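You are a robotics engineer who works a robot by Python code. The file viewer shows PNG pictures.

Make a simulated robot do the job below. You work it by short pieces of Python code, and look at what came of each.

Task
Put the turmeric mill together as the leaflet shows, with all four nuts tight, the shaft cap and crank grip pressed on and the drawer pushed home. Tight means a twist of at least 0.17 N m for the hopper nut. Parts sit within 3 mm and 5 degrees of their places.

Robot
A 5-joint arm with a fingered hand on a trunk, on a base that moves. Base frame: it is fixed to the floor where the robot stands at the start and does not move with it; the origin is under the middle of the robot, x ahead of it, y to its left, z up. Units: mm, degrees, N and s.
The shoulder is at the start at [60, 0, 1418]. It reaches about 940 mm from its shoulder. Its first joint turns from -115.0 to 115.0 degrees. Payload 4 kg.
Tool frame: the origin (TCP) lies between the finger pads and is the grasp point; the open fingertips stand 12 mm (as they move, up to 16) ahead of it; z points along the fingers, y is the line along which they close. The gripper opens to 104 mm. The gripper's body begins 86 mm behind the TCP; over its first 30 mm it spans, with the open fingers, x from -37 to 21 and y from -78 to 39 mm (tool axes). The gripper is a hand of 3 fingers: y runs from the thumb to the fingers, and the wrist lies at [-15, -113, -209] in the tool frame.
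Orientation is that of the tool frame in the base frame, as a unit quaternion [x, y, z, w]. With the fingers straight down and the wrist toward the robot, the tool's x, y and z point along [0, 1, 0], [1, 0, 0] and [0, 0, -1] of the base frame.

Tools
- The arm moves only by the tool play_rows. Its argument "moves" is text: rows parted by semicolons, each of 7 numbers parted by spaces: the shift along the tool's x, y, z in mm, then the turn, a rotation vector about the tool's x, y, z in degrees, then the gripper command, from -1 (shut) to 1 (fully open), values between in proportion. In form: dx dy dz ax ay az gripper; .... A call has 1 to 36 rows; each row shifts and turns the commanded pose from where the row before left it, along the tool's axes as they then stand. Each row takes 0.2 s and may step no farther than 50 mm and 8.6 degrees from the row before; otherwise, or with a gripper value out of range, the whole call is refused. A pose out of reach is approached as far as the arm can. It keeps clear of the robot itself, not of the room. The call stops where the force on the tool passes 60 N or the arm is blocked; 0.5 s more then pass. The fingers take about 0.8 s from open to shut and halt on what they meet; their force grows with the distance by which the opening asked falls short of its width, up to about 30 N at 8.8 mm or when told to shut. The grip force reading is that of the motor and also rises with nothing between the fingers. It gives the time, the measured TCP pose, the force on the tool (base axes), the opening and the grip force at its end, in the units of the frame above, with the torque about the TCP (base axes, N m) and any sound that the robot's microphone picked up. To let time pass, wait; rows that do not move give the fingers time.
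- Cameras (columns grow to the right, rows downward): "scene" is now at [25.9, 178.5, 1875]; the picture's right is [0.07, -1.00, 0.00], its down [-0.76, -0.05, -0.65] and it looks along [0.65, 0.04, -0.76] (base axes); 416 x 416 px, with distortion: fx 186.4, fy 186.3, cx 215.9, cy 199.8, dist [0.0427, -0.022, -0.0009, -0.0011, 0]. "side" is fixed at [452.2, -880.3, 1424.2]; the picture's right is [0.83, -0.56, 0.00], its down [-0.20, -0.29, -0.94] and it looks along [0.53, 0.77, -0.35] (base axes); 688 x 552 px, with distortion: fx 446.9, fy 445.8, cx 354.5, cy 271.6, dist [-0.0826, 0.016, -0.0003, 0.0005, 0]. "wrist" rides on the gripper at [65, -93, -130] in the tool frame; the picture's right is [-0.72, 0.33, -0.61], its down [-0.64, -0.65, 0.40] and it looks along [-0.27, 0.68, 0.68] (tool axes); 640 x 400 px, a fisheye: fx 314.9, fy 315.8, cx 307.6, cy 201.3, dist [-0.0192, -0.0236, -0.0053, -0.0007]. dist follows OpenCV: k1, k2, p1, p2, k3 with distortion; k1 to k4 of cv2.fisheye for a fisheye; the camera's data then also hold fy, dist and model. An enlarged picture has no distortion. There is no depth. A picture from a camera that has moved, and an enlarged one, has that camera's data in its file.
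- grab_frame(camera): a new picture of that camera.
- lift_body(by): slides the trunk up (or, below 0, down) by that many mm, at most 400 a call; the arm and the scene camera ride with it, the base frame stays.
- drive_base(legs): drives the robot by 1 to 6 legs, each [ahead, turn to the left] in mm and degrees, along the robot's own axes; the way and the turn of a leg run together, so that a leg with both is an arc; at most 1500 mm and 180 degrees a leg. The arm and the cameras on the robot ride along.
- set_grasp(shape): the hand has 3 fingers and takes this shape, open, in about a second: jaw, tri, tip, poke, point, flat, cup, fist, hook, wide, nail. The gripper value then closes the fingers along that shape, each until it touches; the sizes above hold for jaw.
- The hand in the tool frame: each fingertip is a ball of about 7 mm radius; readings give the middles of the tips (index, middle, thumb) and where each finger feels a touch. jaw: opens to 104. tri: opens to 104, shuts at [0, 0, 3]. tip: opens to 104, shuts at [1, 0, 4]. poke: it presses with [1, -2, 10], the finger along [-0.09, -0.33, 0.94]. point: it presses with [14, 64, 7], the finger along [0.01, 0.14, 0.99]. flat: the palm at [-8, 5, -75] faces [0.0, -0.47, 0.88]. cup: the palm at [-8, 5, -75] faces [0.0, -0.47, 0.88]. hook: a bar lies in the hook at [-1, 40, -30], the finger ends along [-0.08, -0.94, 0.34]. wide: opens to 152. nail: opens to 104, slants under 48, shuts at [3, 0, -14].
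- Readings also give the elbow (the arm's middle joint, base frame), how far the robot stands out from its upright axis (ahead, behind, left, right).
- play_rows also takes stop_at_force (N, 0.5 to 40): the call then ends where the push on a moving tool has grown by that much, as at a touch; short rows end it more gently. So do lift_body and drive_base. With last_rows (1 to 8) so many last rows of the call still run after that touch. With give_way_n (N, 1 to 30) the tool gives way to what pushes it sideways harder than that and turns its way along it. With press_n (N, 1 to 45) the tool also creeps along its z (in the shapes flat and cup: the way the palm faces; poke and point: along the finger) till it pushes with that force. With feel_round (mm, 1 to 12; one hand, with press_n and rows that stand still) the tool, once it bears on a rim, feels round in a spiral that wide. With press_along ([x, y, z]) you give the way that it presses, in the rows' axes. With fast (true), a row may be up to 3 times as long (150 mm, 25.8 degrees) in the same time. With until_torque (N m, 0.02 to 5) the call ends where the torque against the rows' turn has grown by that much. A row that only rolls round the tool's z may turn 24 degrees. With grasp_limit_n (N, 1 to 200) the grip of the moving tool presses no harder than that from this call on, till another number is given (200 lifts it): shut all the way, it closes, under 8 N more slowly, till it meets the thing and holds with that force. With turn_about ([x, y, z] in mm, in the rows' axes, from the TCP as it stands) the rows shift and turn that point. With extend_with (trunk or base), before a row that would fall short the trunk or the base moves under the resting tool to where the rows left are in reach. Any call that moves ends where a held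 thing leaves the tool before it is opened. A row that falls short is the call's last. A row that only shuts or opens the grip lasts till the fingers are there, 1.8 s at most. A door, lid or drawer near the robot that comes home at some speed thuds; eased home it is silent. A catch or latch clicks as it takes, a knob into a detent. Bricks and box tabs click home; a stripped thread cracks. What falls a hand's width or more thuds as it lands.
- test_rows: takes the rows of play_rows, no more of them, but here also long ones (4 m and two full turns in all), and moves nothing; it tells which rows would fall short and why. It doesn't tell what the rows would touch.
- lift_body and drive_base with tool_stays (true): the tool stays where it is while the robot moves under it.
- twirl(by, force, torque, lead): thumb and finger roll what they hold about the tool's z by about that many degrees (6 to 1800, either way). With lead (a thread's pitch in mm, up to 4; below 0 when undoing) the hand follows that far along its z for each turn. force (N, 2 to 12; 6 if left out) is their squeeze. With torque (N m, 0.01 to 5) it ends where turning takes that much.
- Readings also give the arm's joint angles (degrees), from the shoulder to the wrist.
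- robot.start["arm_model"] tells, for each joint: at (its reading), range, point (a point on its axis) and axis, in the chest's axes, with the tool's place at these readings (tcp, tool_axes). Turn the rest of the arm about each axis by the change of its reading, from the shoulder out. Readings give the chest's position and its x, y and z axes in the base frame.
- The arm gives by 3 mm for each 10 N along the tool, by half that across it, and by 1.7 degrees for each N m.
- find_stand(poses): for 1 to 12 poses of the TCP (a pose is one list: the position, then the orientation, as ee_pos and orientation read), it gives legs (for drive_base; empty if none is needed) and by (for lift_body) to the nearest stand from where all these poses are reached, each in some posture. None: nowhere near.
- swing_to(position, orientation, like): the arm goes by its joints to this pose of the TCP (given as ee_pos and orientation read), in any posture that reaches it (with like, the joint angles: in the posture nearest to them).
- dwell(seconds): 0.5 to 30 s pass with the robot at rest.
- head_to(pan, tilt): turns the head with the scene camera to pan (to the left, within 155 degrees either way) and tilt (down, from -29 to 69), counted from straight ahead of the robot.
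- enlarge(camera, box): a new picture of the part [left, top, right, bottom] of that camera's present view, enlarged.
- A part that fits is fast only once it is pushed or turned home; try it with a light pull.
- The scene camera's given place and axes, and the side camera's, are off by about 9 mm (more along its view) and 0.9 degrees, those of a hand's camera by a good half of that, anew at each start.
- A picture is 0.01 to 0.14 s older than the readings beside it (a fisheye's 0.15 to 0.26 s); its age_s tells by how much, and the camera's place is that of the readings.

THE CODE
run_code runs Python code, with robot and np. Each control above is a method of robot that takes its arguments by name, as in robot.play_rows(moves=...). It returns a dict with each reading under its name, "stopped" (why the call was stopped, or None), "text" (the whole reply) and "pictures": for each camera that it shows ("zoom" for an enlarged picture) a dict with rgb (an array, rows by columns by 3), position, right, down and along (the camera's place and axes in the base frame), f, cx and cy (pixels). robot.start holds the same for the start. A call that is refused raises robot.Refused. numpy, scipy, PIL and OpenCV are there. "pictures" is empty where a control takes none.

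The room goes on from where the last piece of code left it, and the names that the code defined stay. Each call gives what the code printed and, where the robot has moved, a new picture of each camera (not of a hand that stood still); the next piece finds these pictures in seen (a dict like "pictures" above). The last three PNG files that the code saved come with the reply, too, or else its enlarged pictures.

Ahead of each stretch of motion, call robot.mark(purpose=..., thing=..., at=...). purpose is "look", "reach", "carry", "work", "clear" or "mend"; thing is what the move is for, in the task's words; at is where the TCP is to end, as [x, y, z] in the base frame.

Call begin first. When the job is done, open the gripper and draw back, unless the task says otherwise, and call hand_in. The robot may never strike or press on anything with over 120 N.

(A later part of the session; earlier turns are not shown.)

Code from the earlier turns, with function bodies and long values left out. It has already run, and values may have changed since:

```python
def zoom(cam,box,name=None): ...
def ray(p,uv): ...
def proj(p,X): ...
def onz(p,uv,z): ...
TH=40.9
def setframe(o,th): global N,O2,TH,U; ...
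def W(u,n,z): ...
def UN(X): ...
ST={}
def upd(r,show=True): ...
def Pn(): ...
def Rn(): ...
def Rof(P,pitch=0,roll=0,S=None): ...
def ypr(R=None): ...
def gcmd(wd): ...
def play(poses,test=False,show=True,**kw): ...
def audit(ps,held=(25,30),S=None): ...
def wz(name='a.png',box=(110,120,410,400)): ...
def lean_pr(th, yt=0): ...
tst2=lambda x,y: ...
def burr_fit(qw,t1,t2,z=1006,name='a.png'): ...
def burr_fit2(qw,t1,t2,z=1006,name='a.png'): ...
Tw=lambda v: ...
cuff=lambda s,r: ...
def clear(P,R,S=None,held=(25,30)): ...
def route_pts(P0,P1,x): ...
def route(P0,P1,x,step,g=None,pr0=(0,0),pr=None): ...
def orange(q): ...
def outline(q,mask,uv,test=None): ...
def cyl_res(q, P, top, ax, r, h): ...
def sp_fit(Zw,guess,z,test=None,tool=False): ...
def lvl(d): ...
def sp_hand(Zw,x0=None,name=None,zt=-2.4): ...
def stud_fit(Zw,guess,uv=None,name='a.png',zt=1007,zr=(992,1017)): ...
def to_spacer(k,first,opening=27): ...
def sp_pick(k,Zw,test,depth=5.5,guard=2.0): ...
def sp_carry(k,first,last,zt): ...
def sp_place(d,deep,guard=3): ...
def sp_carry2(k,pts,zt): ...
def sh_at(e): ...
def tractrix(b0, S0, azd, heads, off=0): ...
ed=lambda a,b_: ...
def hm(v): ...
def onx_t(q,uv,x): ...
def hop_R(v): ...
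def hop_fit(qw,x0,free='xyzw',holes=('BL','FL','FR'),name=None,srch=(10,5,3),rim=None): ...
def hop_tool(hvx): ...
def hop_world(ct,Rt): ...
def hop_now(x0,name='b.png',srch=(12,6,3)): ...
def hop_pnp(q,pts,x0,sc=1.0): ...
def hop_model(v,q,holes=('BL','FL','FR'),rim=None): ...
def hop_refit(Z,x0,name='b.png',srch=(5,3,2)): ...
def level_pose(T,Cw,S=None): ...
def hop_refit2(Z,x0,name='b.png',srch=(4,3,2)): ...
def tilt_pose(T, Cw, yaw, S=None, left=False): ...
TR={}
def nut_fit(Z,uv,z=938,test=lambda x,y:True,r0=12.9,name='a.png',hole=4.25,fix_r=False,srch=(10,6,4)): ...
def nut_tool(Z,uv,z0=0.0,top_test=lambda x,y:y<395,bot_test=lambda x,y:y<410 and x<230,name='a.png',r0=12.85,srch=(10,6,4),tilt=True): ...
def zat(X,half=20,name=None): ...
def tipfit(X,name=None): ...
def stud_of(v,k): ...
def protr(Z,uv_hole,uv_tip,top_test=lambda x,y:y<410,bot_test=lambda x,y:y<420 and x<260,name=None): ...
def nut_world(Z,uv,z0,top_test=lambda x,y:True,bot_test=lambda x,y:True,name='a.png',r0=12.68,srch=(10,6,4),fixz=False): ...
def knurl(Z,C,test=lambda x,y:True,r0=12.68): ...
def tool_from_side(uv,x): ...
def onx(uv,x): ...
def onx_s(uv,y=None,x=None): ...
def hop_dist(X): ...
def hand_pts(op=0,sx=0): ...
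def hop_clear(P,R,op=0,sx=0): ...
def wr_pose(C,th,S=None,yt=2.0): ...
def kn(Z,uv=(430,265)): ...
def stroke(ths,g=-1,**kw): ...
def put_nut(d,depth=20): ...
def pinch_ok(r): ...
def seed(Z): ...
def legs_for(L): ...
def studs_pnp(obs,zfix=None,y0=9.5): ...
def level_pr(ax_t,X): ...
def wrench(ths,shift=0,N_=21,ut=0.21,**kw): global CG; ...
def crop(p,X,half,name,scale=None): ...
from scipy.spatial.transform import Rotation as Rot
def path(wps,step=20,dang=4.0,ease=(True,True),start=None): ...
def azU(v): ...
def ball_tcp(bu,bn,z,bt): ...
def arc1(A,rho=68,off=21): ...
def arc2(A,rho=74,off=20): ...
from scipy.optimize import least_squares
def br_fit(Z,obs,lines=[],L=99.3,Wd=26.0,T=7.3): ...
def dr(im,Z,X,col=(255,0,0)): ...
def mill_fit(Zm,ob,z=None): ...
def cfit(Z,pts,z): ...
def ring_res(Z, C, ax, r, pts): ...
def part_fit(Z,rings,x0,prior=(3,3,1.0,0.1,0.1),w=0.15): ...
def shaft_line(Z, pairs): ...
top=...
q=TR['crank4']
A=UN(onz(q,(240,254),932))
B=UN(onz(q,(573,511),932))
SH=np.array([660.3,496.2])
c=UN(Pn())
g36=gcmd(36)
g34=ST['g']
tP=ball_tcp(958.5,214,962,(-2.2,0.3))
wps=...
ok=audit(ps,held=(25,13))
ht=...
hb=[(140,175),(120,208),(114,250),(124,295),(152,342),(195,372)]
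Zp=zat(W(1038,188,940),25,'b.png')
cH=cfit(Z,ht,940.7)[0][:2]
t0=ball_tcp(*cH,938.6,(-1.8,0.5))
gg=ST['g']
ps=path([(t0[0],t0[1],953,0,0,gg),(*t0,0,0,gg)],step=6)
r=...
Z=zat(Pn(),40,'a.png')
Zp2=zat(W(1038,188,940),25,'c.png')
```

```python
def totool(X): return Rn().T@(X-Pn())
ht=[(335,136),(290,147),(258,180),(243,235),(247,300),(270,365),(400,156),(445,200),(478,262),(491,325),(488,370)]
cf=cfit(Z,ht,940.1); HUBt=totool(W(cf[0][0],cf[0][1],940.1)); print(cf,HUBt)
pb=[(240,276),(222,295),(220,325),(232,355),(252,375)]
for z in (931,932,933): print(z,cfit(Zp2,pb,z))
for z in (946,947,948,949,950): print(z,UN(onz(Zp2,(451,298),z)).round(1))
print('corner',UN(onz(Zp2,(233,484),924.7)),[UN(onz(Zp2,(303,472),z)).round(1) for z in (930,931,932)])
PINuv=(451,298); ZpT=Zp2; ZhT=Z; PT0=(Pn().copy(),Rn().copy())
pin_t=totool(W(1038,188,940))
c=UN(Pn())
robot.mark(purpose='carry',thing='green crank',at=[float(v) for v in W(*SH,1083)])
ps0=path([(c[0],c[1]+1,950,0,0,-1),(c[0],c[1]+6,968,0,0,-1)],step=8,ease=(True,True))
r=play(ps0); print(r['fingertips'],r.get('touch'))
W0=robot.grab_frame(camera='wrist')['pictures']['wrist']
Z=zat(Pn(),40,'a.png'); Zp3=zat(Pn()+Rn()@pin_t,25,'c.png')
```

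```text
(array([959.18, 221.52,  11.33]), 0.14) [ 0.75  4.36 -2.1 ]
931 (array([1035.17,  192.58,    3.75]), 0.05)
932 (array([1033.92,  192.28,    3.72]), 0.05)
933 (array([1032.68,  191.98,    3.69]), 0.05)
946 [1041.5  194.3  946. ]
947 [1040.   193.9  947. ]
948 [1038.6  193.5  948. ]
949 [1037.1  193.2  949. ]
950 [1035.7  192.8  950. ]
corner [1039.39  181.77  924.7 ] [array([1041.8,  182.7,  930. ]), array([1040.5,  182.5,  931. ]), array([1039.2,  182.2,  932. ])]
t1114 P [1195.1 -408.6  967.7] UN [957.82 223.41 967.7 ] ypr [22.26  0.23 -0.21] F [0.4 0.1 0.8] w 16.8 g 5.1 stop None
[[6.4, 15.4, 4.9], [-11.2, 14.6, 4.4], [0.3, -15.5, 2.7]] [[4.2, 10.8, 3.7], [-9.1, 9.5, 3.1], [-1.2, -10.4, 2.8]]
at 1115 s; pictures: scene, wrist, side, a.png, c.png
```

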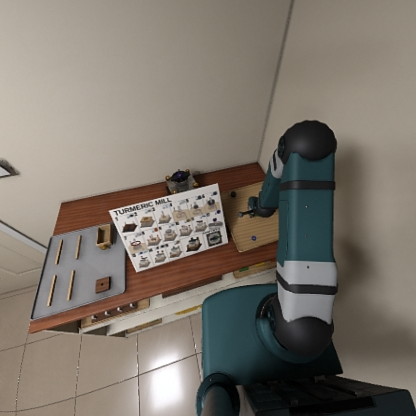

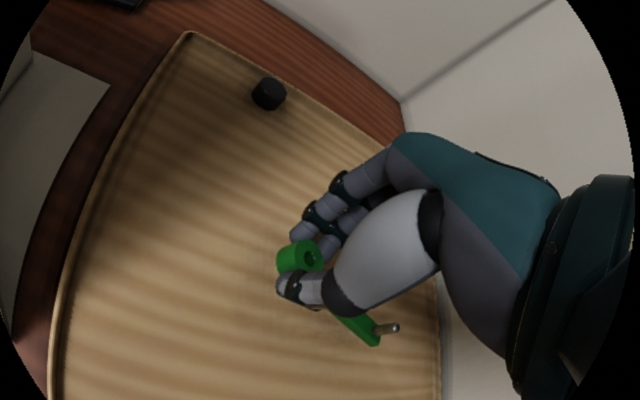

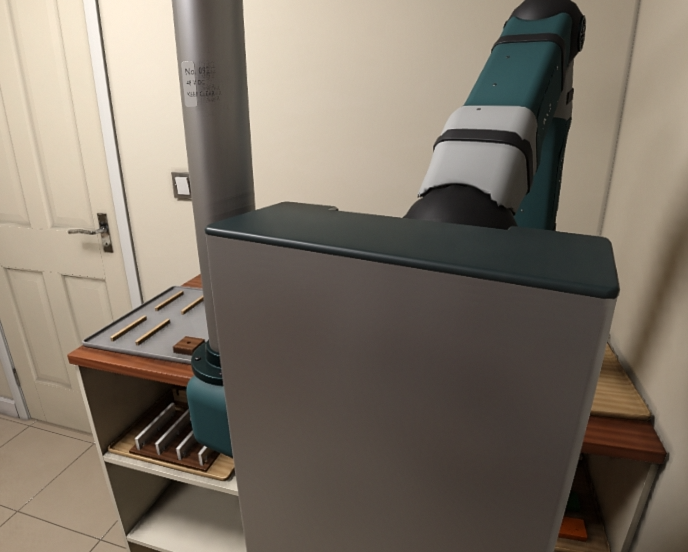

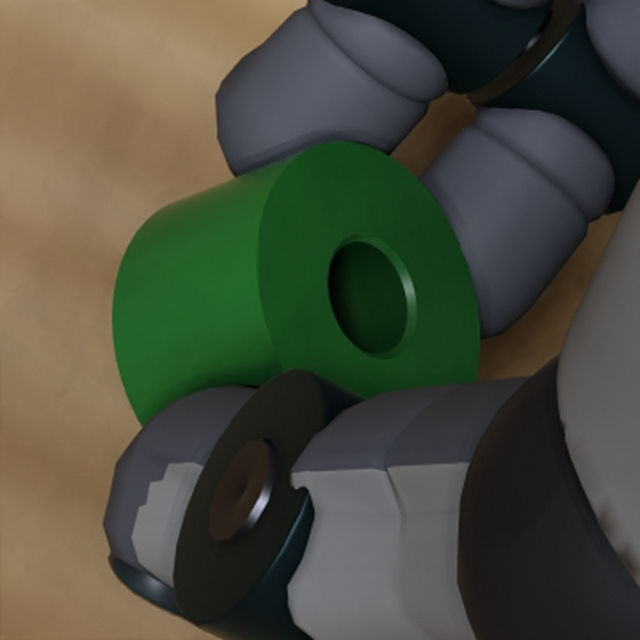

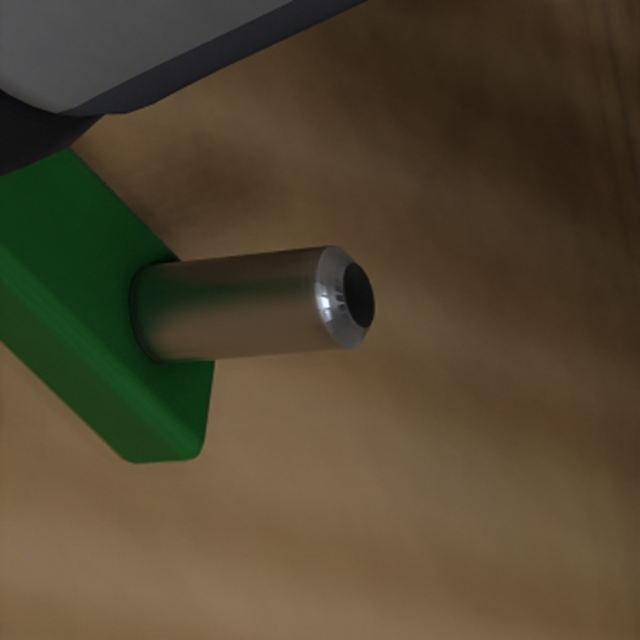

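```python
ZpL=Zp3
r=robot.play_rows(moves='0 0 0 0 0 0 -1; 0 0 0 0 0 0 -1',grasp_limit_n=13); upd(r)
r=robot.dwell(seconds=0.5); upd(r); print(r['mean force'],r['fingertips'],r.get('touch'))
W0=robot.grab_frame(camera='wrist')['pictures']['wrist']
Z=zat(Pn(),40,'a.png'); Zp3=zat(Pn()+Rn()@pin_t,25,'c.png')
```

```text
t1115 P [1195.1 -408.6  967.4] UN [957.82 223.41 967.4 ] ypr [22.26  0.23 -0.21] F [ 0.3 -0.6 -0.5] w 15.5 g 8.9 stop None
t1116 P [1195.1 -408.6  967.4] UN [957.82 223.41 967.4 ] ypr [22.26  0.23 -0.21] F [ 0.3 -0.2 -0.5] w 16.2 g 9.4 stop None
[-0.16, 0.28, -0.4] [[6.7, 14.5, 3.9], [-11.2, 14.6, 4.4], [0.3, -15.5, 2.7]] [[4.9, 11.6, 4.1], [-8.4, 10.1, 4.1], [-1.6, -11.3, 2.8]]
at 1116 s; pictures: scene, wrist, side, a.png, c.png
```

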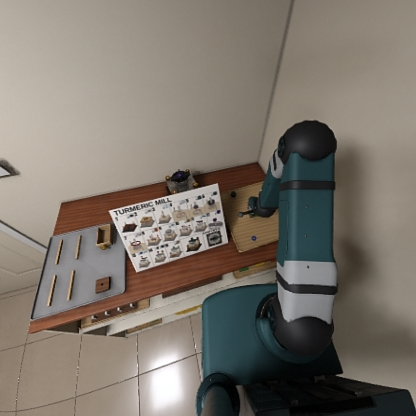

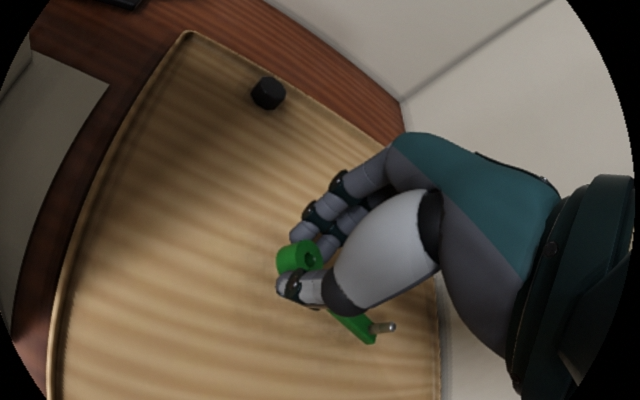

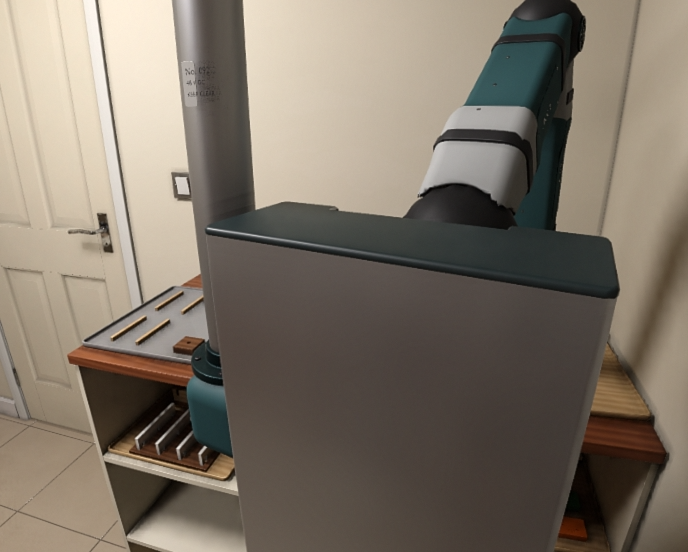

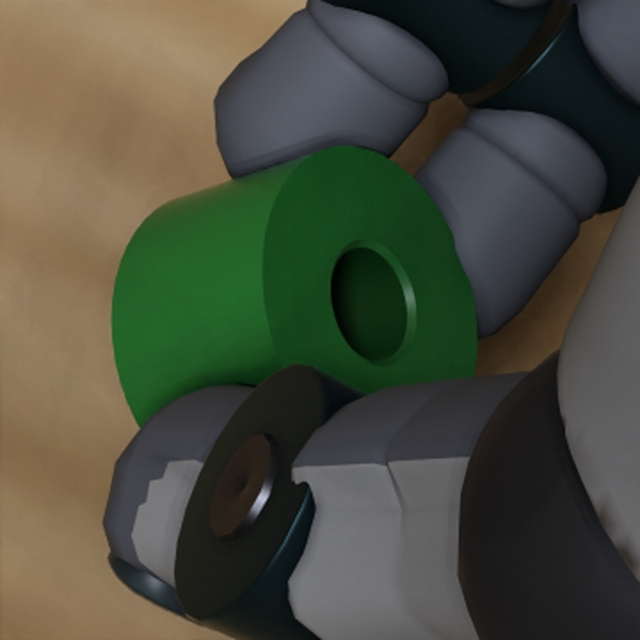

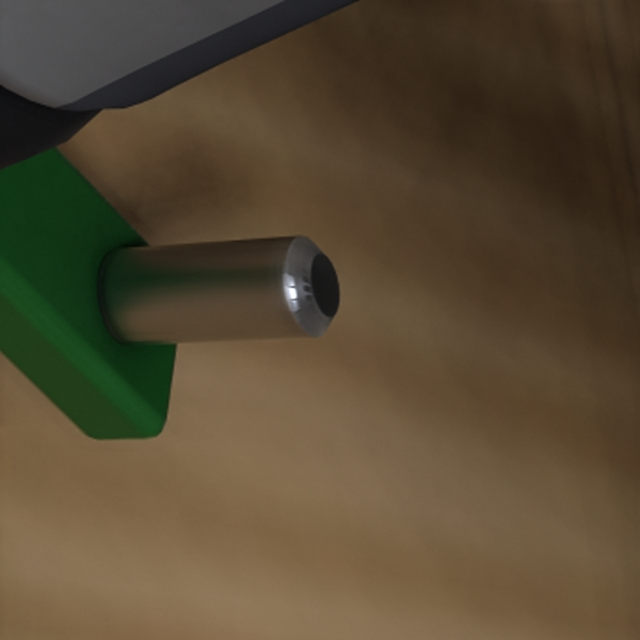

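```python
def pin_tilt(Zq,uv):
    # pin top on a sphere about the hub centre, in tool coordinates
    hubc=HUBt+np.array([0,0,6.0]); pt0=PT0[1].T@(W(1035.5,192.7,950)-PT0[0]); rad=np.linalg.norm(pt0-hubc)
    p0=totool(np.array(Zq['position'],float)); d=Rn().T@ray(Zq,uv); d/=np.linalg.norm(d)
    b=(p0-hubc)@d; cc=(p0-hubc)@(p0-hubc)-rad**2; t=-b+np.sqrt(b*b-cc); X=p0+t*d
    a=lambda v: np.degrees(np.arctan2(v[2],-v[0]))
    return X.round(1),round(a(X-hubc)-a(pt0-hubc),1),round(np.degrees(np.arctan2((X-hubc)[1],-(X-hubc)[0])),1)
print(pin_tilt(ZpL,(357,294)),pin_tilt(Zp3,(324,285)))
r=robot.dwell(seconds=1.5); upd(r); print(r['mean force'],r['fingertips'],r.get('touch'))
W0=robot.grab_frame(camera='wrist')['pictures']['wrist']
Zp4=zat(Pn()+Rn()@pin_t,25,'c.png')
```

```text
(array([-81.9,   2.3,  -4.5]), np.float64(5.2), np.float64(-1.5)) (array([-82.2,   3.5,  -0.6]), np.float64(7.9), np.float64(-0.6))
t1117 P [1195.1 -408.5  967.5] UN [957.75 223.48 967.5 ] ypr [22.26  0.23 -0.21] F [-0.1  0.3 -0.7] w 16.2 g 9.2 stop None
[0.06, 0.0, -0.55] [[6.7, 14.5, 3.9], [-11.2, 14.6, 4.4], [0.3, -15.5, 2.7]] [[4.8, 11.1, 3.6], [-9.0, 10.4, 3.6], [-0.9, -11.3, 3.8]]
at 1117 s; pictures: scene, wrist, side, c.png
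```

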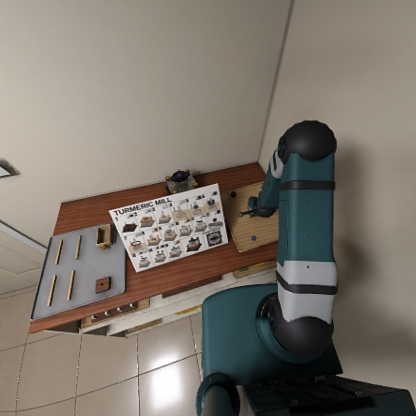

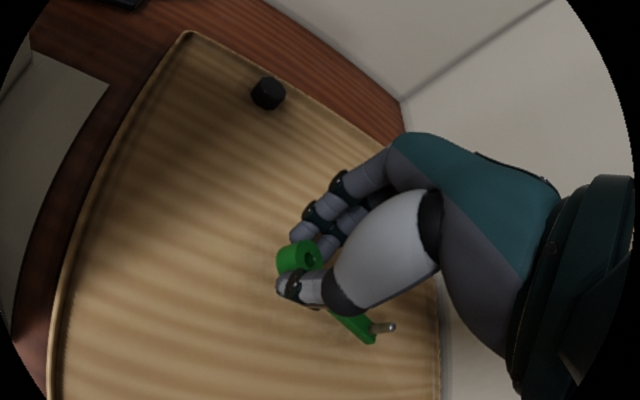

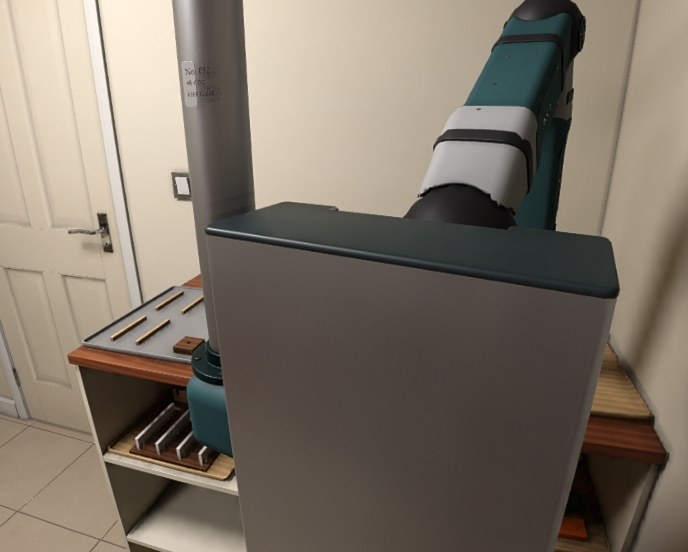

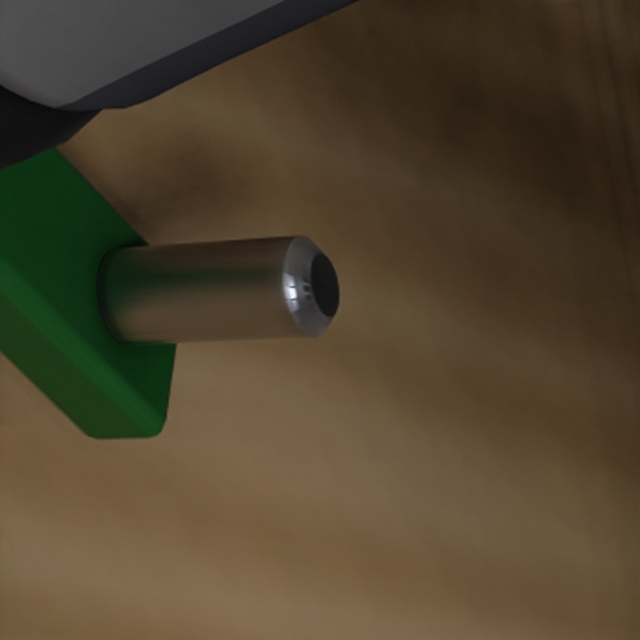

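```python
pl,rl=lean_pr(-8)
R=Rof(W(*SH,1124),pl,rl); axt=np.array([np.sin(np.radians(7.9)),0,np.cos(np.radians(7.9))])
print(pl,rl,'bore dir',R@axt, azU(R@np.array([-np.cos(np.radians(7.9)),0,np.sin(np.radians(7.9))])))
hb_t=np.array([0.5,2.5,4])+axt*9.3
Pt=W(*SH,1110)-R@hb_t; t=UN(Pt); print(t)
wps=[(959,250,1000,0,0,-1),(957,338,1058,0,0,-1),(900,440,1105,pl*0.3,rl*0.3,-1),(785,484,1126,pl*0.8,rl*0.8,-1),(t[0]+25,t[1],t[2]+1,pl,rl,-1),(*t,pl,rl,-1)]
ps=path(wps,step=18.5)
print(len(ps)); ok=audit(ps,held=(25,17))
if ok and len(ps)<=34:
    r=play(ps+[ps[-1]]*2); print(r['fingertips'],r.get('touch'))
    r=robot.dwell(seconds=0.5); upd(r)
    W0=robot.grab_frame(camera='wrist')['pictures']['wrist']
    Z=zat(Pn()+Rn()@np.array([0,0,18]),45,'a.png'); Zp5=zat(Pn()+Rn()@pin_t,25,'b.png'); Zs=zoom('scene',(165,152,201,188),'c.png')
```

```text
0.7337296005461433 -13.144949235173327 bore dir [ 0. -0. -1.] 22.359530173964494
[ 661.18  493.86 1123.33]
30
rows 30 leaflet gap 44 cam at [ 952.43  361.56 1069.97] D 384..628 wall 45
t1124 P [1200.8   -7.7 1124.6] UN [ 659.26  491.02 1124.6 ] ypr [ 52.94   0.85 -13.08] F [ 0.1 -0.5 -1.5] w 17.0 g 8.9 stop None
[[6.7, 14.5, 3.9], [-11.2, 14.6, 4.4], [0.3, -15.5, 2.7]] [[4.5, 10.4, 3.8], [-8.5, 9.8, 3.1], [-1.7, -11.4, 2.9]]
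t1124 P [1200.8   -7.7 1124.7] UN [ 659.26  491.02 1124.7 ] ypr [ 52.94   0.85 -13.08] F [ 0.2 -0.1 -0.1] w 17.0 g 8.9 stop None
at 1124 s; pictures: scene, wrist, side, a.png, b.png, c.png
```

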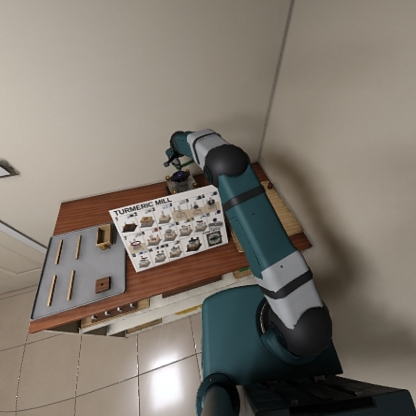

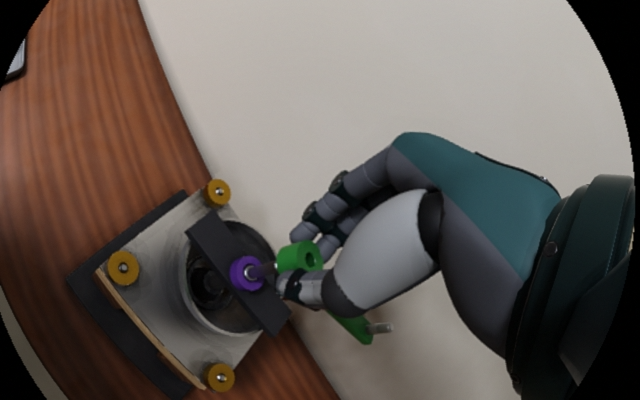

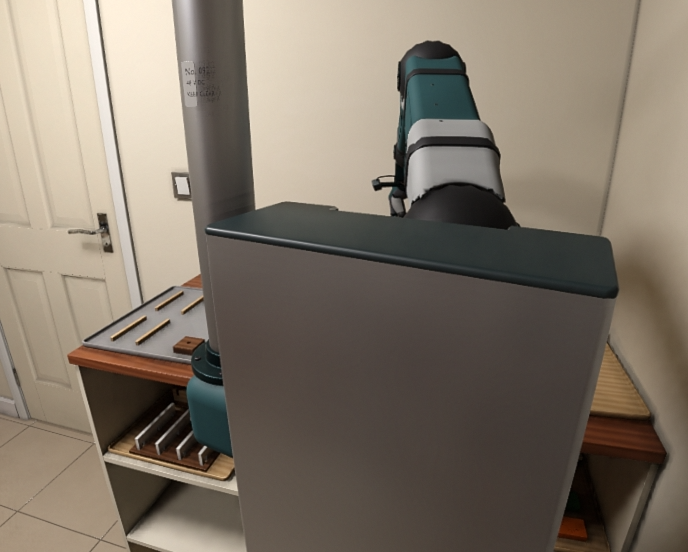

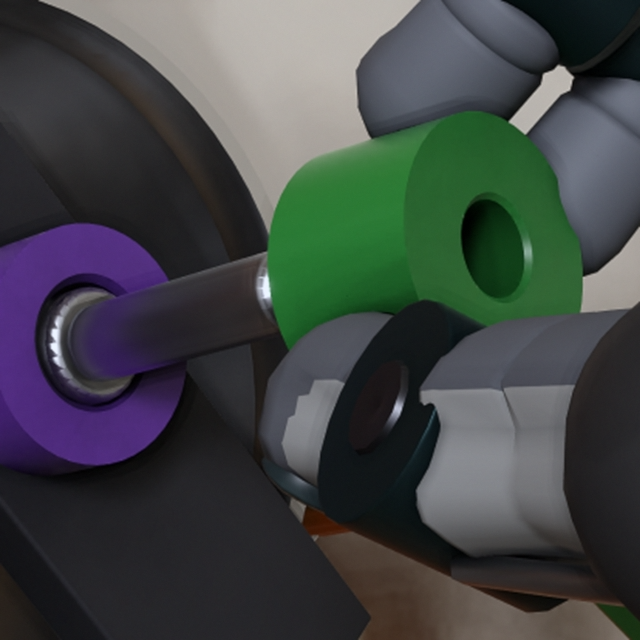

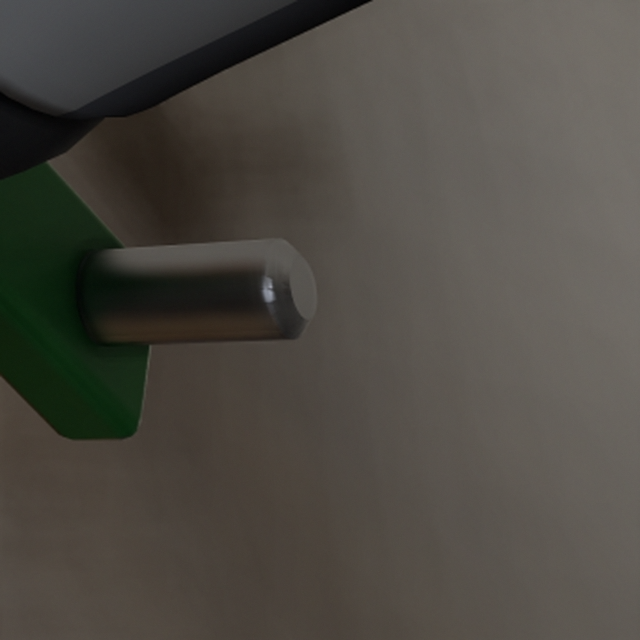

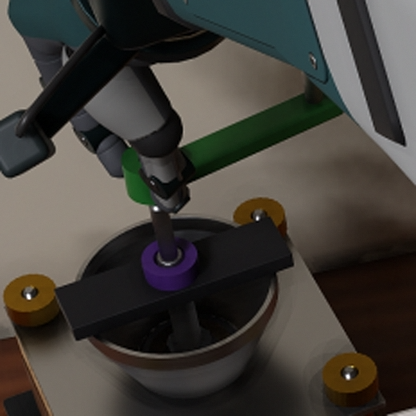

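```python
print(pin_tilt(Zp5,(303,287)))
ht=[(475,111),(440,122),(415,152),(404,200),(408,255),(424,298),(512,122),(548,162),(575,235),(583,280),(579,312)]
hb=[(305,167),(280,200),(268,245),(270,295),(287,345)]
hc=[(488,193),(466,208),(461,240),(474,283),(503,302),(527,287),(532,255),(518,210)]
x0=np.array([HUBt[0]-1,HUBt[1]-1,HUBt[2],0.16,0.])
x,(Ch,axh),fun=part_fit(Z,[(11.33,0,ht),(11.33,15.4,hb),(4.65,0,hc)],x0,prior=(3,3,0.4,0.03,0.05))
print(x.round(3),fun.round(2)); print('top',UN(Ch),'bottom',UN(Ch+axh*15.4),'axis',(UN(W(0,0,0)+axh)-UN(W(0,0,0))).round(3))
bt=[(70,224),(30,240),(8,280),(0,335),(12,400),(45,445),(95,465),(145,448),(175,410),(186,370),(120,236),(155,262)]
print('bushing',cfit(Z,bt,1069))
c0,dv=shaft_line(Z,[((120,293),(135,374)),((255,255),(270,335))]); nv=np.array([dv[1],-dv[0]])
print('dir',dv,'lateral',(UN(Ch)[:2]-c0)@nv,(UN(Ch+axh*15.4)[:2]-c0)@nv)
tp=[(262,262),(256,285),(262,310)]
X=np.array([UN(onz(Z,p,1099.2))[:2] for p in tp]); print(X, X[1]+dv*3.85)
```

```text
(array([-82.3,   1.5,   1.1]), np.float64(9.1), np.float64(-2.0))
[-3.23  1.73 -1.72  0.2  -0.06] [ 0.   -0.03  0.15  0.13  0.06 -0.32  0.29  0.15 -0.3   0.1  -0.12 -0.13 -0.13 -0.04  0.03 -0.07 -0.28 -0.13 -0.04  0.2  -0.01 -0.04 -0.13 -0.  ]
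top [ 661.35  493.74 1126.85] bottom [ 660.93  492.58 1111.5 ] axis [-0.03 -0.07 -1.  ]
bushing (array([660.79, 495.86,  11.75]), 0.3)
dir [0.32 0.95] lateral 1.1892388742771642 1.1571623068055046
[[657.22 494.27]
 [658.55 492.4 ]
 [660.7  491.66]] [659.76 496.05]
at 1124 s; pictures: none, as the robot has not moved
```

```python
ZA_=Z
Z1=zat(Pn(),40,'a.png')
print(totool(np.array(ZA_['position'],float)),totool(np.array(Z1['position'],float)),PT0[1].T@(np.array(ZhT['position'],float)-PT0[0]))
Zs=zoom('scene',(172,161,186,179),'c.png')
# refit the picture taken on the tray with the same model
ht0=[(335,136),(290,147),(258,180),(243,235),(247,300),(270,365),(400,156),(445,200),(478,262),(491,325),(488,370)]
hb0=[(150,232),(125,270),(116,315),(122,370),(138,412)]
sv=(ST['ee_pos'],ST['orientation'])
ST['ee_pos']=list(PT0[0]); ST['orientation']=list(Rot.from_matrix(PT0[1]).as_quat())
try:
    x_,_,fun=part_fit(ZhT,[(11.33,0,ht0),(11.33,15.4,hb0)],np.array([0.75,4.36,-2.1,0,0]),prior=(3,3,0.4,0.05,0.05)); print(x_.round(3),fun.round(2))
finally:
    ST['ee_pos'],ST['orientation']=sv
print(UN(Pn()))
```

```text
[  64.48  -94.84 -129.51] [  64.48  -94.84 -129.51] [  66.73  -92.21 -129.1 ]
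[ 0.91  4.15 -2.4  -0.   -0.01] [ 0.04  0.12  0.09 -0.13 -0.11  0.17  0.1  -0.05 -0.09  0.03  0.19 -0.05  0.04  0.03  0.01  0.02]
[ 659.26  491.02 1124.7 ]
at 1124 s; pictures: a.png, c.png
```

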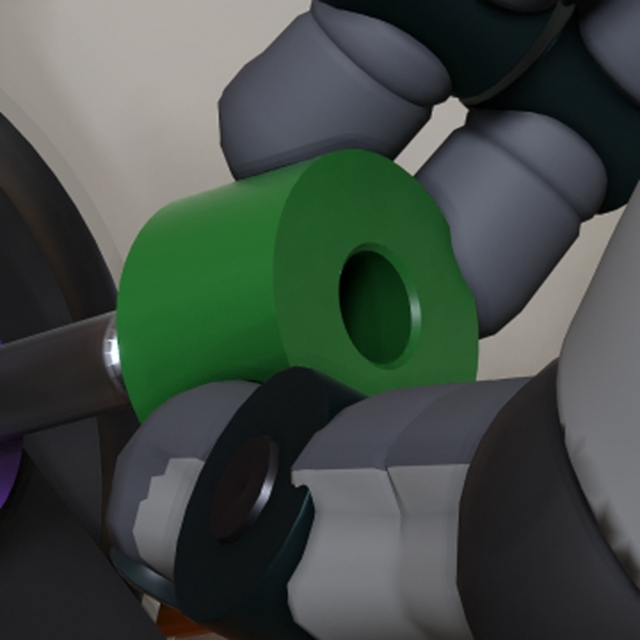

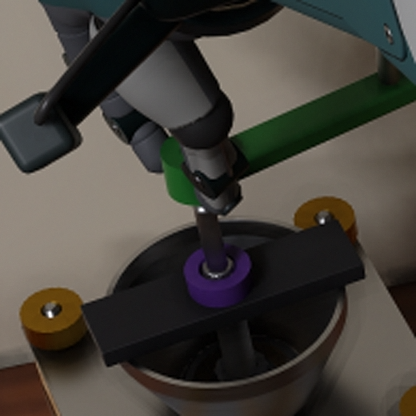

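```python
h0=np.array([959.18,221.52,940.1]); pb0=np.array([1033.92,192.28,932.0]); dirA=(pb0-h0)[:2]; LA=np.linalg.norm(dirA); dirA/=LA; lefA=np.array([-dirA[1],dirA[0]])
def mloc(p): d=np.array(p)-h0; return np.array([d[:2]@dirA,d[:2]@lefA,d[2]])
CM=dict(pin=mloc(UN(onz(ZpT,(451,298),951.1))),cb=mloc(UN(onz(ZpT,(233,484),924.7))),ct=mloc(UN(onz(ZpT,(303,472),932))),pb=mloc(pb0))
print(LA,CM)
def crank_fit(rings,ptsobs,x0):
    def geo(x):
        Rm=Rot.from_euler('ZYX',[x[3]+TH,x[4],x[5]],degrees=True).as_matrix(); C=W(*x[:3]); return C,Rm
    def res(x):
        C,Rm=geo(x); o=[]
        for Zq,cen,r_,pts in rings: o+=list(np.array(ring_res(Zq,C+Rm@np.array(cen,float),Rm[:,2],r_,pts))/0.15)
        for Zq,k,uv in ptsobs:
            X=C+Rm@CM[k]; p0=np.array(Zq['position'],float); d=ray(Zq,uv); d=d/np.linalg.norm(d); o+=list(np.cross(X-p0,d)/0.15)
        return np.array(o)
    s=least_squares(res,x0); return s.x,geo(s.x),s.fun*0.15
print('U azimuth in base',np.degrees(np.arctan2(U[1],U[0])),TH)
THb=np.degrees(np.arctan2(U[1],U[0]))
TH_save=TH; TH=THb
try:
    x,(C,Rm),fun=crank_fit([(ZA_,(0,0,0),11.33,ht),(ZA_,(0,0,-15.4),11.33,hb),(ZA_,(0,0,0),4.65,hc),(Zp5,CM['pb'],3.72,[(100,250),(85,265),(78,292),(83,322),(98,343)])],[(Zp5,'pin',(303,287)),(Zp5,'cb',(66,437)),(Zp5,'ct',(134,428))],np.array([661.3,493.7,1126.8,21,0,0]))
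finally: TH=TH_save
print(x.round(2),fun.round(2)); print('bottom',UN(C-Rm[:,2]*15.4))
```

```text
80.2561225078811 {'pin': array([80.33,  0.22, 11.  ]), 'cb': array([ 89.18,  -7.8 , -15.4 ]), 'ct': array([88.82, -7.43, -8.1 ]), 'pb': array([80.26, -0.  , -8.1 ])}
U azimuth in base -48.943323995337174 41.056676004662826
[ 661.49  494.12 1126.45   22.6     2.85   -2.55] [ 0.03  0.01  0.14  0.03 -0.11 -0.51  0.24  0.02 -0.42  0.02 -0.14 -0.09 -0.04  0.07  0.14  0.05 -0.25 -0.14 -0.12  0.1  -0.03 -0.02 -0.14 -0.03  0.21 -0.52
 -0.12  0.11  0.08 -0.14  0.05 -0.24  0.13  0.05  0.18  0.17  0.35  0.26]
bottom [ 661.05  493.2  1111.08]
at 1124 s; pictures: none, as the robot has not moved
```

```python
ax_w=(-Rm[:,2]*0.65+axh*0.35); ax_w/=np.linalg.norm(ax_w); ax_t=Rn().T@ax_w
hb_w=(C-Rm[:,2]*15.4)*0.65+(Ch+axh*15.4)*0.35; hb_t=totool(hb_w)
pr=level_pr(ax_t,W(*SH,1110)); print(pr,ax_t,hb_t)
pl,rl=pr[0],pr[1]
def pose_for(pt,X,p_,r_):
    P=X.copy()
    for i in range(4): P=X-Rof(P,p_,r_)@pt
    return P
S0=np.array([660.3,496.2])
P1=pose_for(hb_t,W(*S0,1106),pl,rl); print(UN(P1),Rof(P1,pl,rl)@ax_t)
t=UN(P1)
ps=path([(*t,pl,rl,-1)],step=2.5,dang=1.5)
r=play(ps+[ps[-1]]*2)
r=robot.dwell(seconds=0.5); upd(r)
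W0=robot.grab_frame(camera='wrist')['pictures']['wrist']
Z=zat(Pn()+Rn()@np.array([0,0,15]),40,'a.png'); Zs=zoom('scene',(172,161,186,179),'c.png')
```

```text
[  4.25 -16.65] [ 0.19 -0.05  0.98] [-0.46  1.12 13.67]
[ 658.34  493.25 1119.26] [ 0. -0. -1.]
t1126 P [1203.3   -5.5 1119.6] UN [ 659.25  494.35 1119.6 ] ypr [ 53.19   3.96 -17.  ] F [-0.8 -0.4 -1.2] w 17.3 g 9.6 stop None
t1127 P [1203.3   -5.5 1119.6] UN [ 659.25  494.35 1119.6 ] ypr [ 53.19   3.96 -17.  ] F [-0.6  0.6 -0.4] w 17.3 g 9.2 stop None
at 1127 s; pictures: scene, wrist, side, a.png, c.png
```

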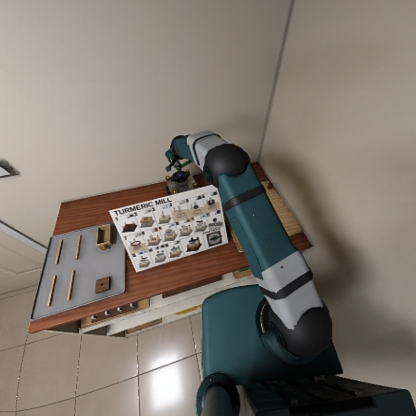

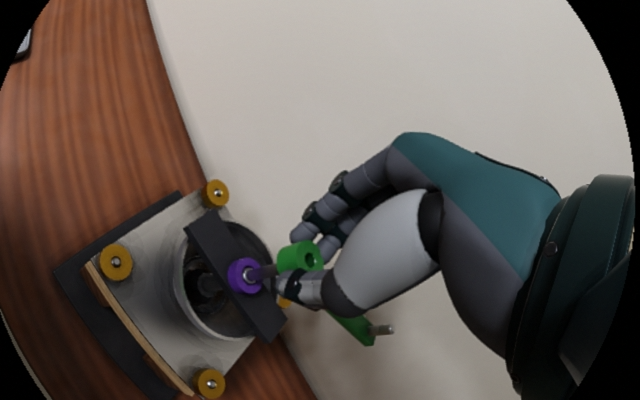

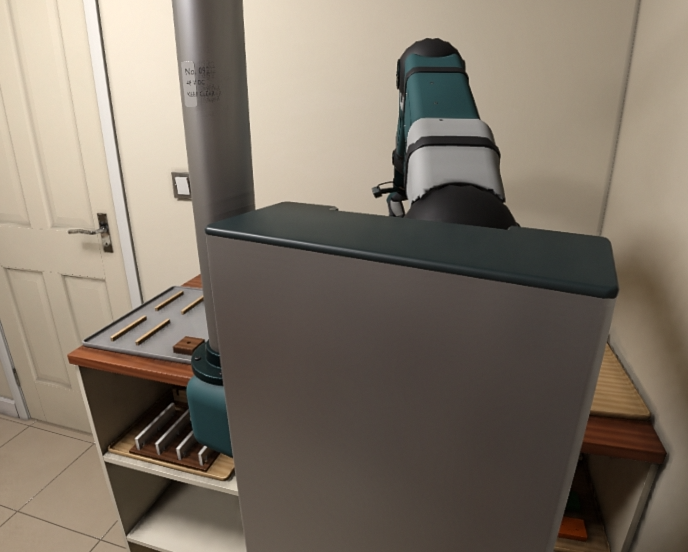

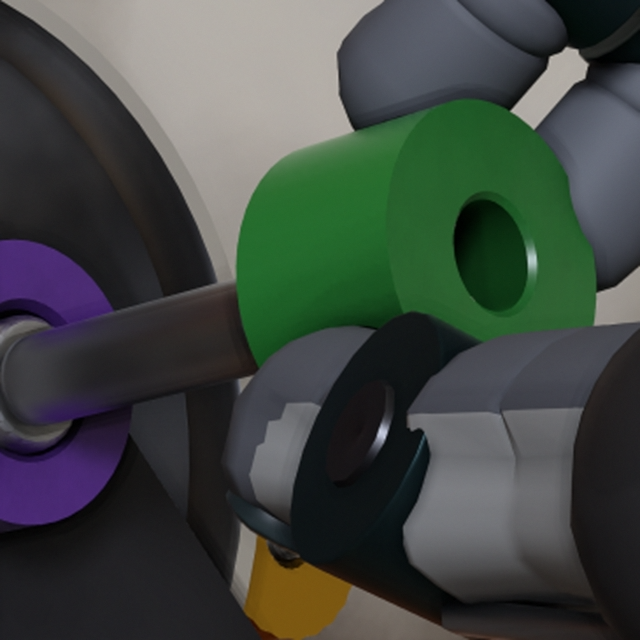

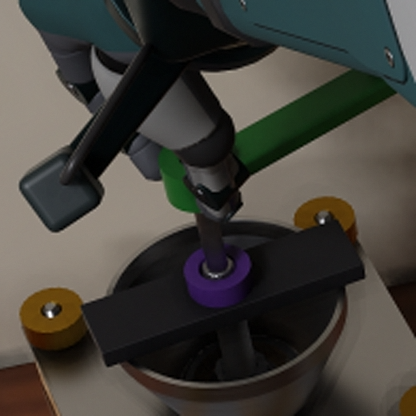

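```python
ht=[(468,99),(428,111),(400,145),(387,200),(391,260),(405,310),(510,111),(548,150),(594,260),(596,295),(592,325)]
hb=[(275,165),(248,200),(236,260),(240,315),(256,362)]
hc=[(487,190),(460,206),(453,245),(468,292),(502,315),(531,297),(538,262),(523,210)]
x0=np.r_[hb_t-ax_t*15.4,ax_t[0]/ax_t[2],ax_t[1]/ax_t[2]]
x,(Ch,axh),fun=part_fit(Z,[(11.33,0,ht),(11.33,15.4,hb),(4.65,0,hc)],x0,prior=(3,3,0.7,0.02,0.02))
Bh=Ch+axh*15.4
print(x.round(3),fun.round(2)); print('top',UN(Ch),'bottom',UN(Bh),'axis',(UN(W(0,0,0)+axh)-UN(W(0,0,0))).round(3))
bt=[(10,239),(60,250),(95,282),(131,410),(120,465),(85,508),(35,525)]
cb_=cfit(Z,bt,1069); print('bushing',cb_)
c0,dv=shaft_line(Z,[((60,324),(75,419)),((225,283),(245,376))]); nv=np.array([dv[1],-dv[0]])
lat=(UN(Bh)[:2]-c0)@nv
print('dir',dv,'lateral',(UN(Ch)[:2]-c0)@nv,lat,'along',(UN(Bh)[:2]-cb_[0][:2])@dv)
```

```text
[-1.45  2.97 -2.04  0.17 -0.04] [-0.05  0.03  0.13  0.06 -0.03  0.01  0.07 -0.2   0.07  0.06 -0.08 -0.01  0.1  -0.04  0.03  0.02 -0.16 -0.1  -0.05  0.09 -0.04 -0.03  0.05  0.29]
top [ 658.94  497.38 1122.01] bottom [ 659.24  497.56 1106.61] axis [ 0.02  0.01 -1.  ]
bushing (array([659.6 , 497.24,  12.09]), 0.13)
dir [0.29 0.96] lateral -0.8433449246357803 -0.6065520943704481 along 0.2038295404024925
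at 1127 s; pictures: none, as the robot has not moved
```

```python
c=UN(Pn()); y=ypr(); tg=c[:2]+nv*0.7-dv*0.2
s0=np.array([*tg,c[2]-2,y[1],y[2],-1])
ps=path([tuple(s0)],step=3,ease=(False,False))+path([(*tg,c[2]-12,y[1],y[2],-1)],step=1.7,ease=(False,False),start=s0)
ps+=path([(*tg,c[2]-39.5,y[1],y[2],-1)],step=2.8,ease=(False,False),start=np.array([*tg,c[2]-12,y[1],y[2],-1]))
zc0=c[2]
r=play(ps+[ps[-1]],stop_at_force=3.5); print(r['fingertips'],r.get('touch'))
r=robot.dwell(seconds=0.5); upd(r); print(r['mean force'],'down by',zc0-Pn()[2])
W0=robot.grab_frame(camera='wrist')['pictures']['wrist']
Z=zat(Pn()+Rn()@np.array([0,0,8]),40,'a.png'); Zs=zoom('scene',(170,163,192,185),'c.png')
```

```text
t1131 P [1202.    -6.9 1081.8] UN [ 659.45  492.45 1081.8 ] ypr [ 53.25   4.06 -16.93] F [ 0.3 -0.1  0. ] w 17.1 g 9.2 stop None
[[6.6, 13.5, 4.3], [-10.8, 14.2, 3.7], [0.3, -15.5, 2.7]] [[3.6, 9.5, 4.3], [-9.5, 9.7, 2.6], [-1.6, -11.0, 3.4]]
t1131 P [1201.9   -7.  1081.8] UN [ 659.46  492.31 1081.8 ] ypr [ 53.19   3.96 -17.  ] F [-0.3 -1.   1.3] w 17.1 g 9.0 stop None
[-0.2, 0.13, 0.44] down by 37.799999999999955
at 1131 s; pictures: scene, wrist, side, a.png, c.png
```

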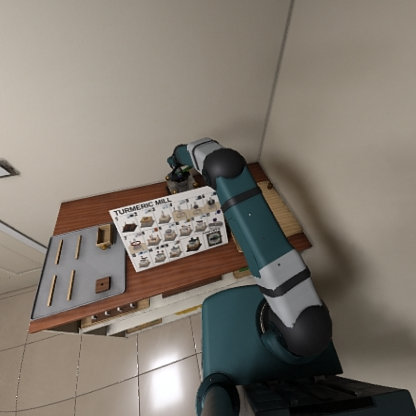

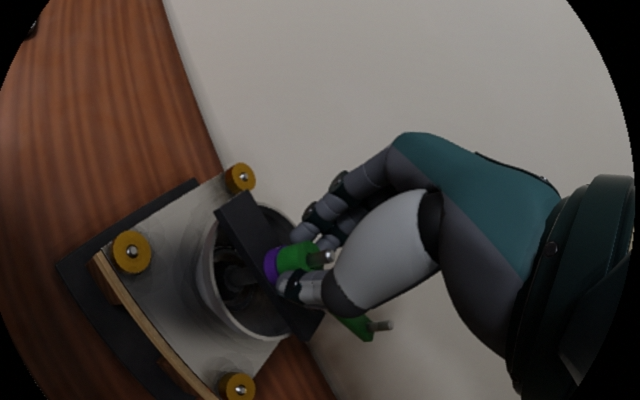

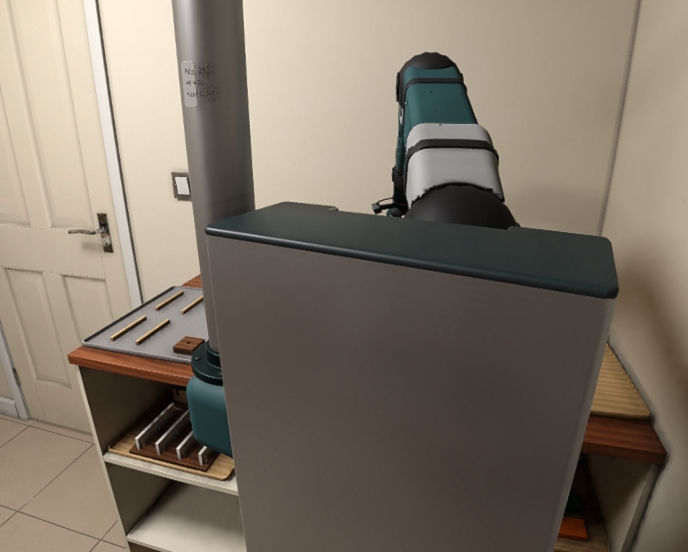

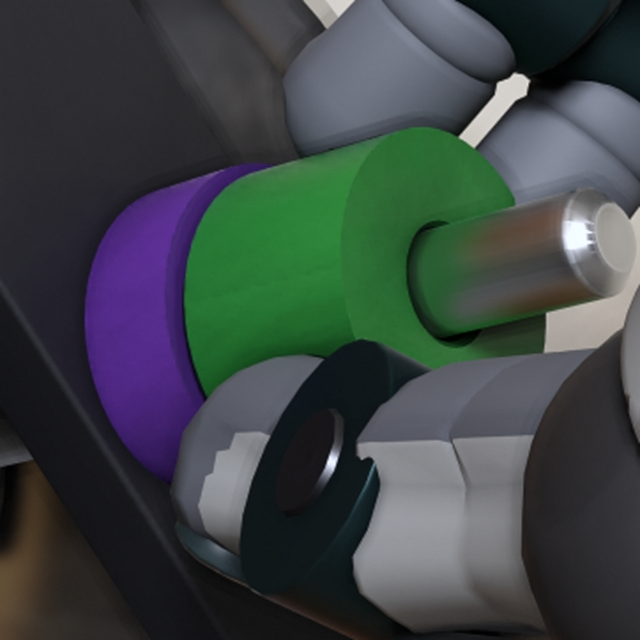

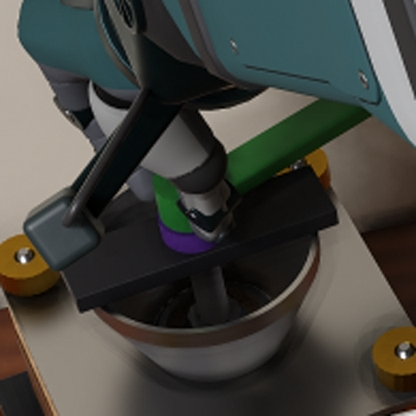

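```python
Zp6=zat(Pn()+Rn()@pin_t,25,'b.png')
Zm=wz('a.png',(40,150,290,400))
print(np.ravel(proj(Zp6,W(660.3+80.3*np.cos(np.radians(25)),496.2+80.3*np.sin(np.radians(25)),1069+15.4+11))))
```

```text
[285.96 305.93]
at 1131 s; pictures: b.png, a.png
```

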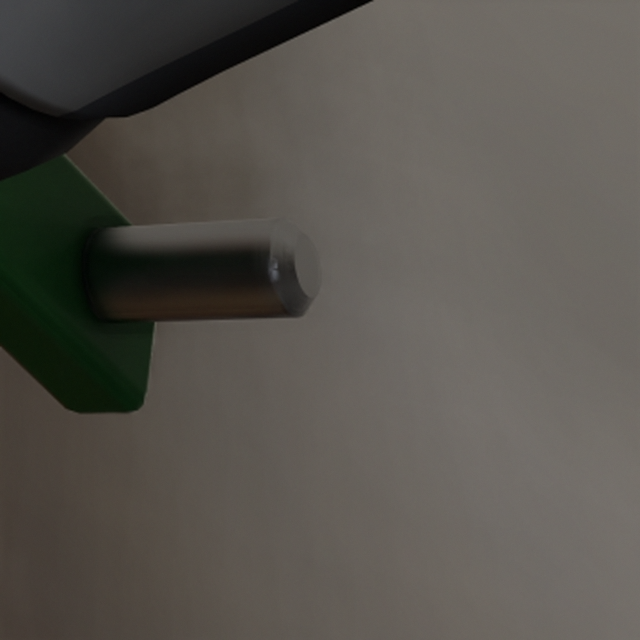

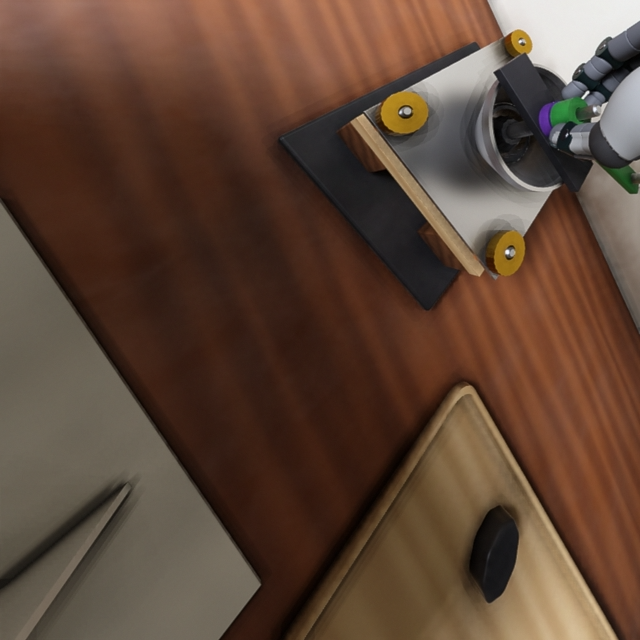

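```python
def pin_az(Zq,uv,S=(660.3,496.2)):
    p0=UN(np.array(Zq['position'],float)); d=UN(W(0,0,0)+ray(Zq,uv))-UN(W(0,0,0)); d/=np.linalg.norm(d)
    o=p0[:2]-np.array(S); a=d[:2]@d[:2]; b=o@d[:2]; c=o@o-80.3**2; t=(-b+np.sqrt(b*b-a*c))/a; X=p0+t*d
    return X.round(1),round(float(np.degrees(np.arctan2(X[1]-S[1],X[0]-S[0]))),1)
print(pin_az(Zp6,(305,266)),azU(-Rn()[:,0]))
GPh=np.array([-1.8,1.0,3.6]); CG=Pn()+Rn()@GPh; y=ypr()
pe,re_=lean_pr(0.3)
ps=[]
for k,s in enumerate((0.1,0.27,0.45,0.63,0.8,0.93,1.0,1.0)):
    p_=y[1]+(pe-y[1])*s; r_=y[2]+(re_-y[2])*s
    P=pose_for(GPh,CG-np.array([0,0,1.2*s]),p_,r_); ps.append((P,Rof(P,p_,r_),-1))
print(azU(-ps[-1][1][:,0]))
robot.mark(purpose='work',thing='green crank (swing it over the bridge)',at=[float(v) for v in ps[-1][0]])
r=play(ps,grasp_limit_n=5,stop_at_force=6); print(r['fingertips'],r.get('touch'))
r=robot.dwell(seconds=0.5); upd(r); print(r['mean force'],r['torque'])
W0=robot.grab_frame(camera='wrist')['pictures']['wrist']
Z=zat(Pn()+Rn()@np.array([0,0,8]),40,'a.png'); Zp6=zat(Pn()+Rn()@pin_t,25,'b.png'); Zs=zoom('scene',(166,160,198,190),'c.png')
```

```text
(array([ 731.6,  533.2, 1096.8]), 27.4) 25.137118052406247
10.911007000045998
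t1133 P [1202.7   -6.5 1082.5] UN [ 659.61  493.24 1082.5 ] ypr [52.21  0.15  0.48] F [-0.4  1.4  2.2] w 16.1 g 5.0 stop None
[[6.3, 15.2, 3.6], [-11.7, 14.5, 4.3], [1.6, -16.2, 2.9]] [[3.1, 9.5, 4.3], [-9.5, 10.4, 2.2], [-1.0, -10.5, 3.3]]
t1134 P [1202.6   -6.5 1082.4] UN [ 659.54  493.17 1082.4 ] ypr [52.21  0.15  0.48] F [0.2 0.1 3.8] w 16.2 g 4.7 stop None
[0.07, 0.5, 2.75] [0.05, -0.02, 0.01]
at 1134 s; pictures: scene, wrist, side, a.png, b.png, c.png
```

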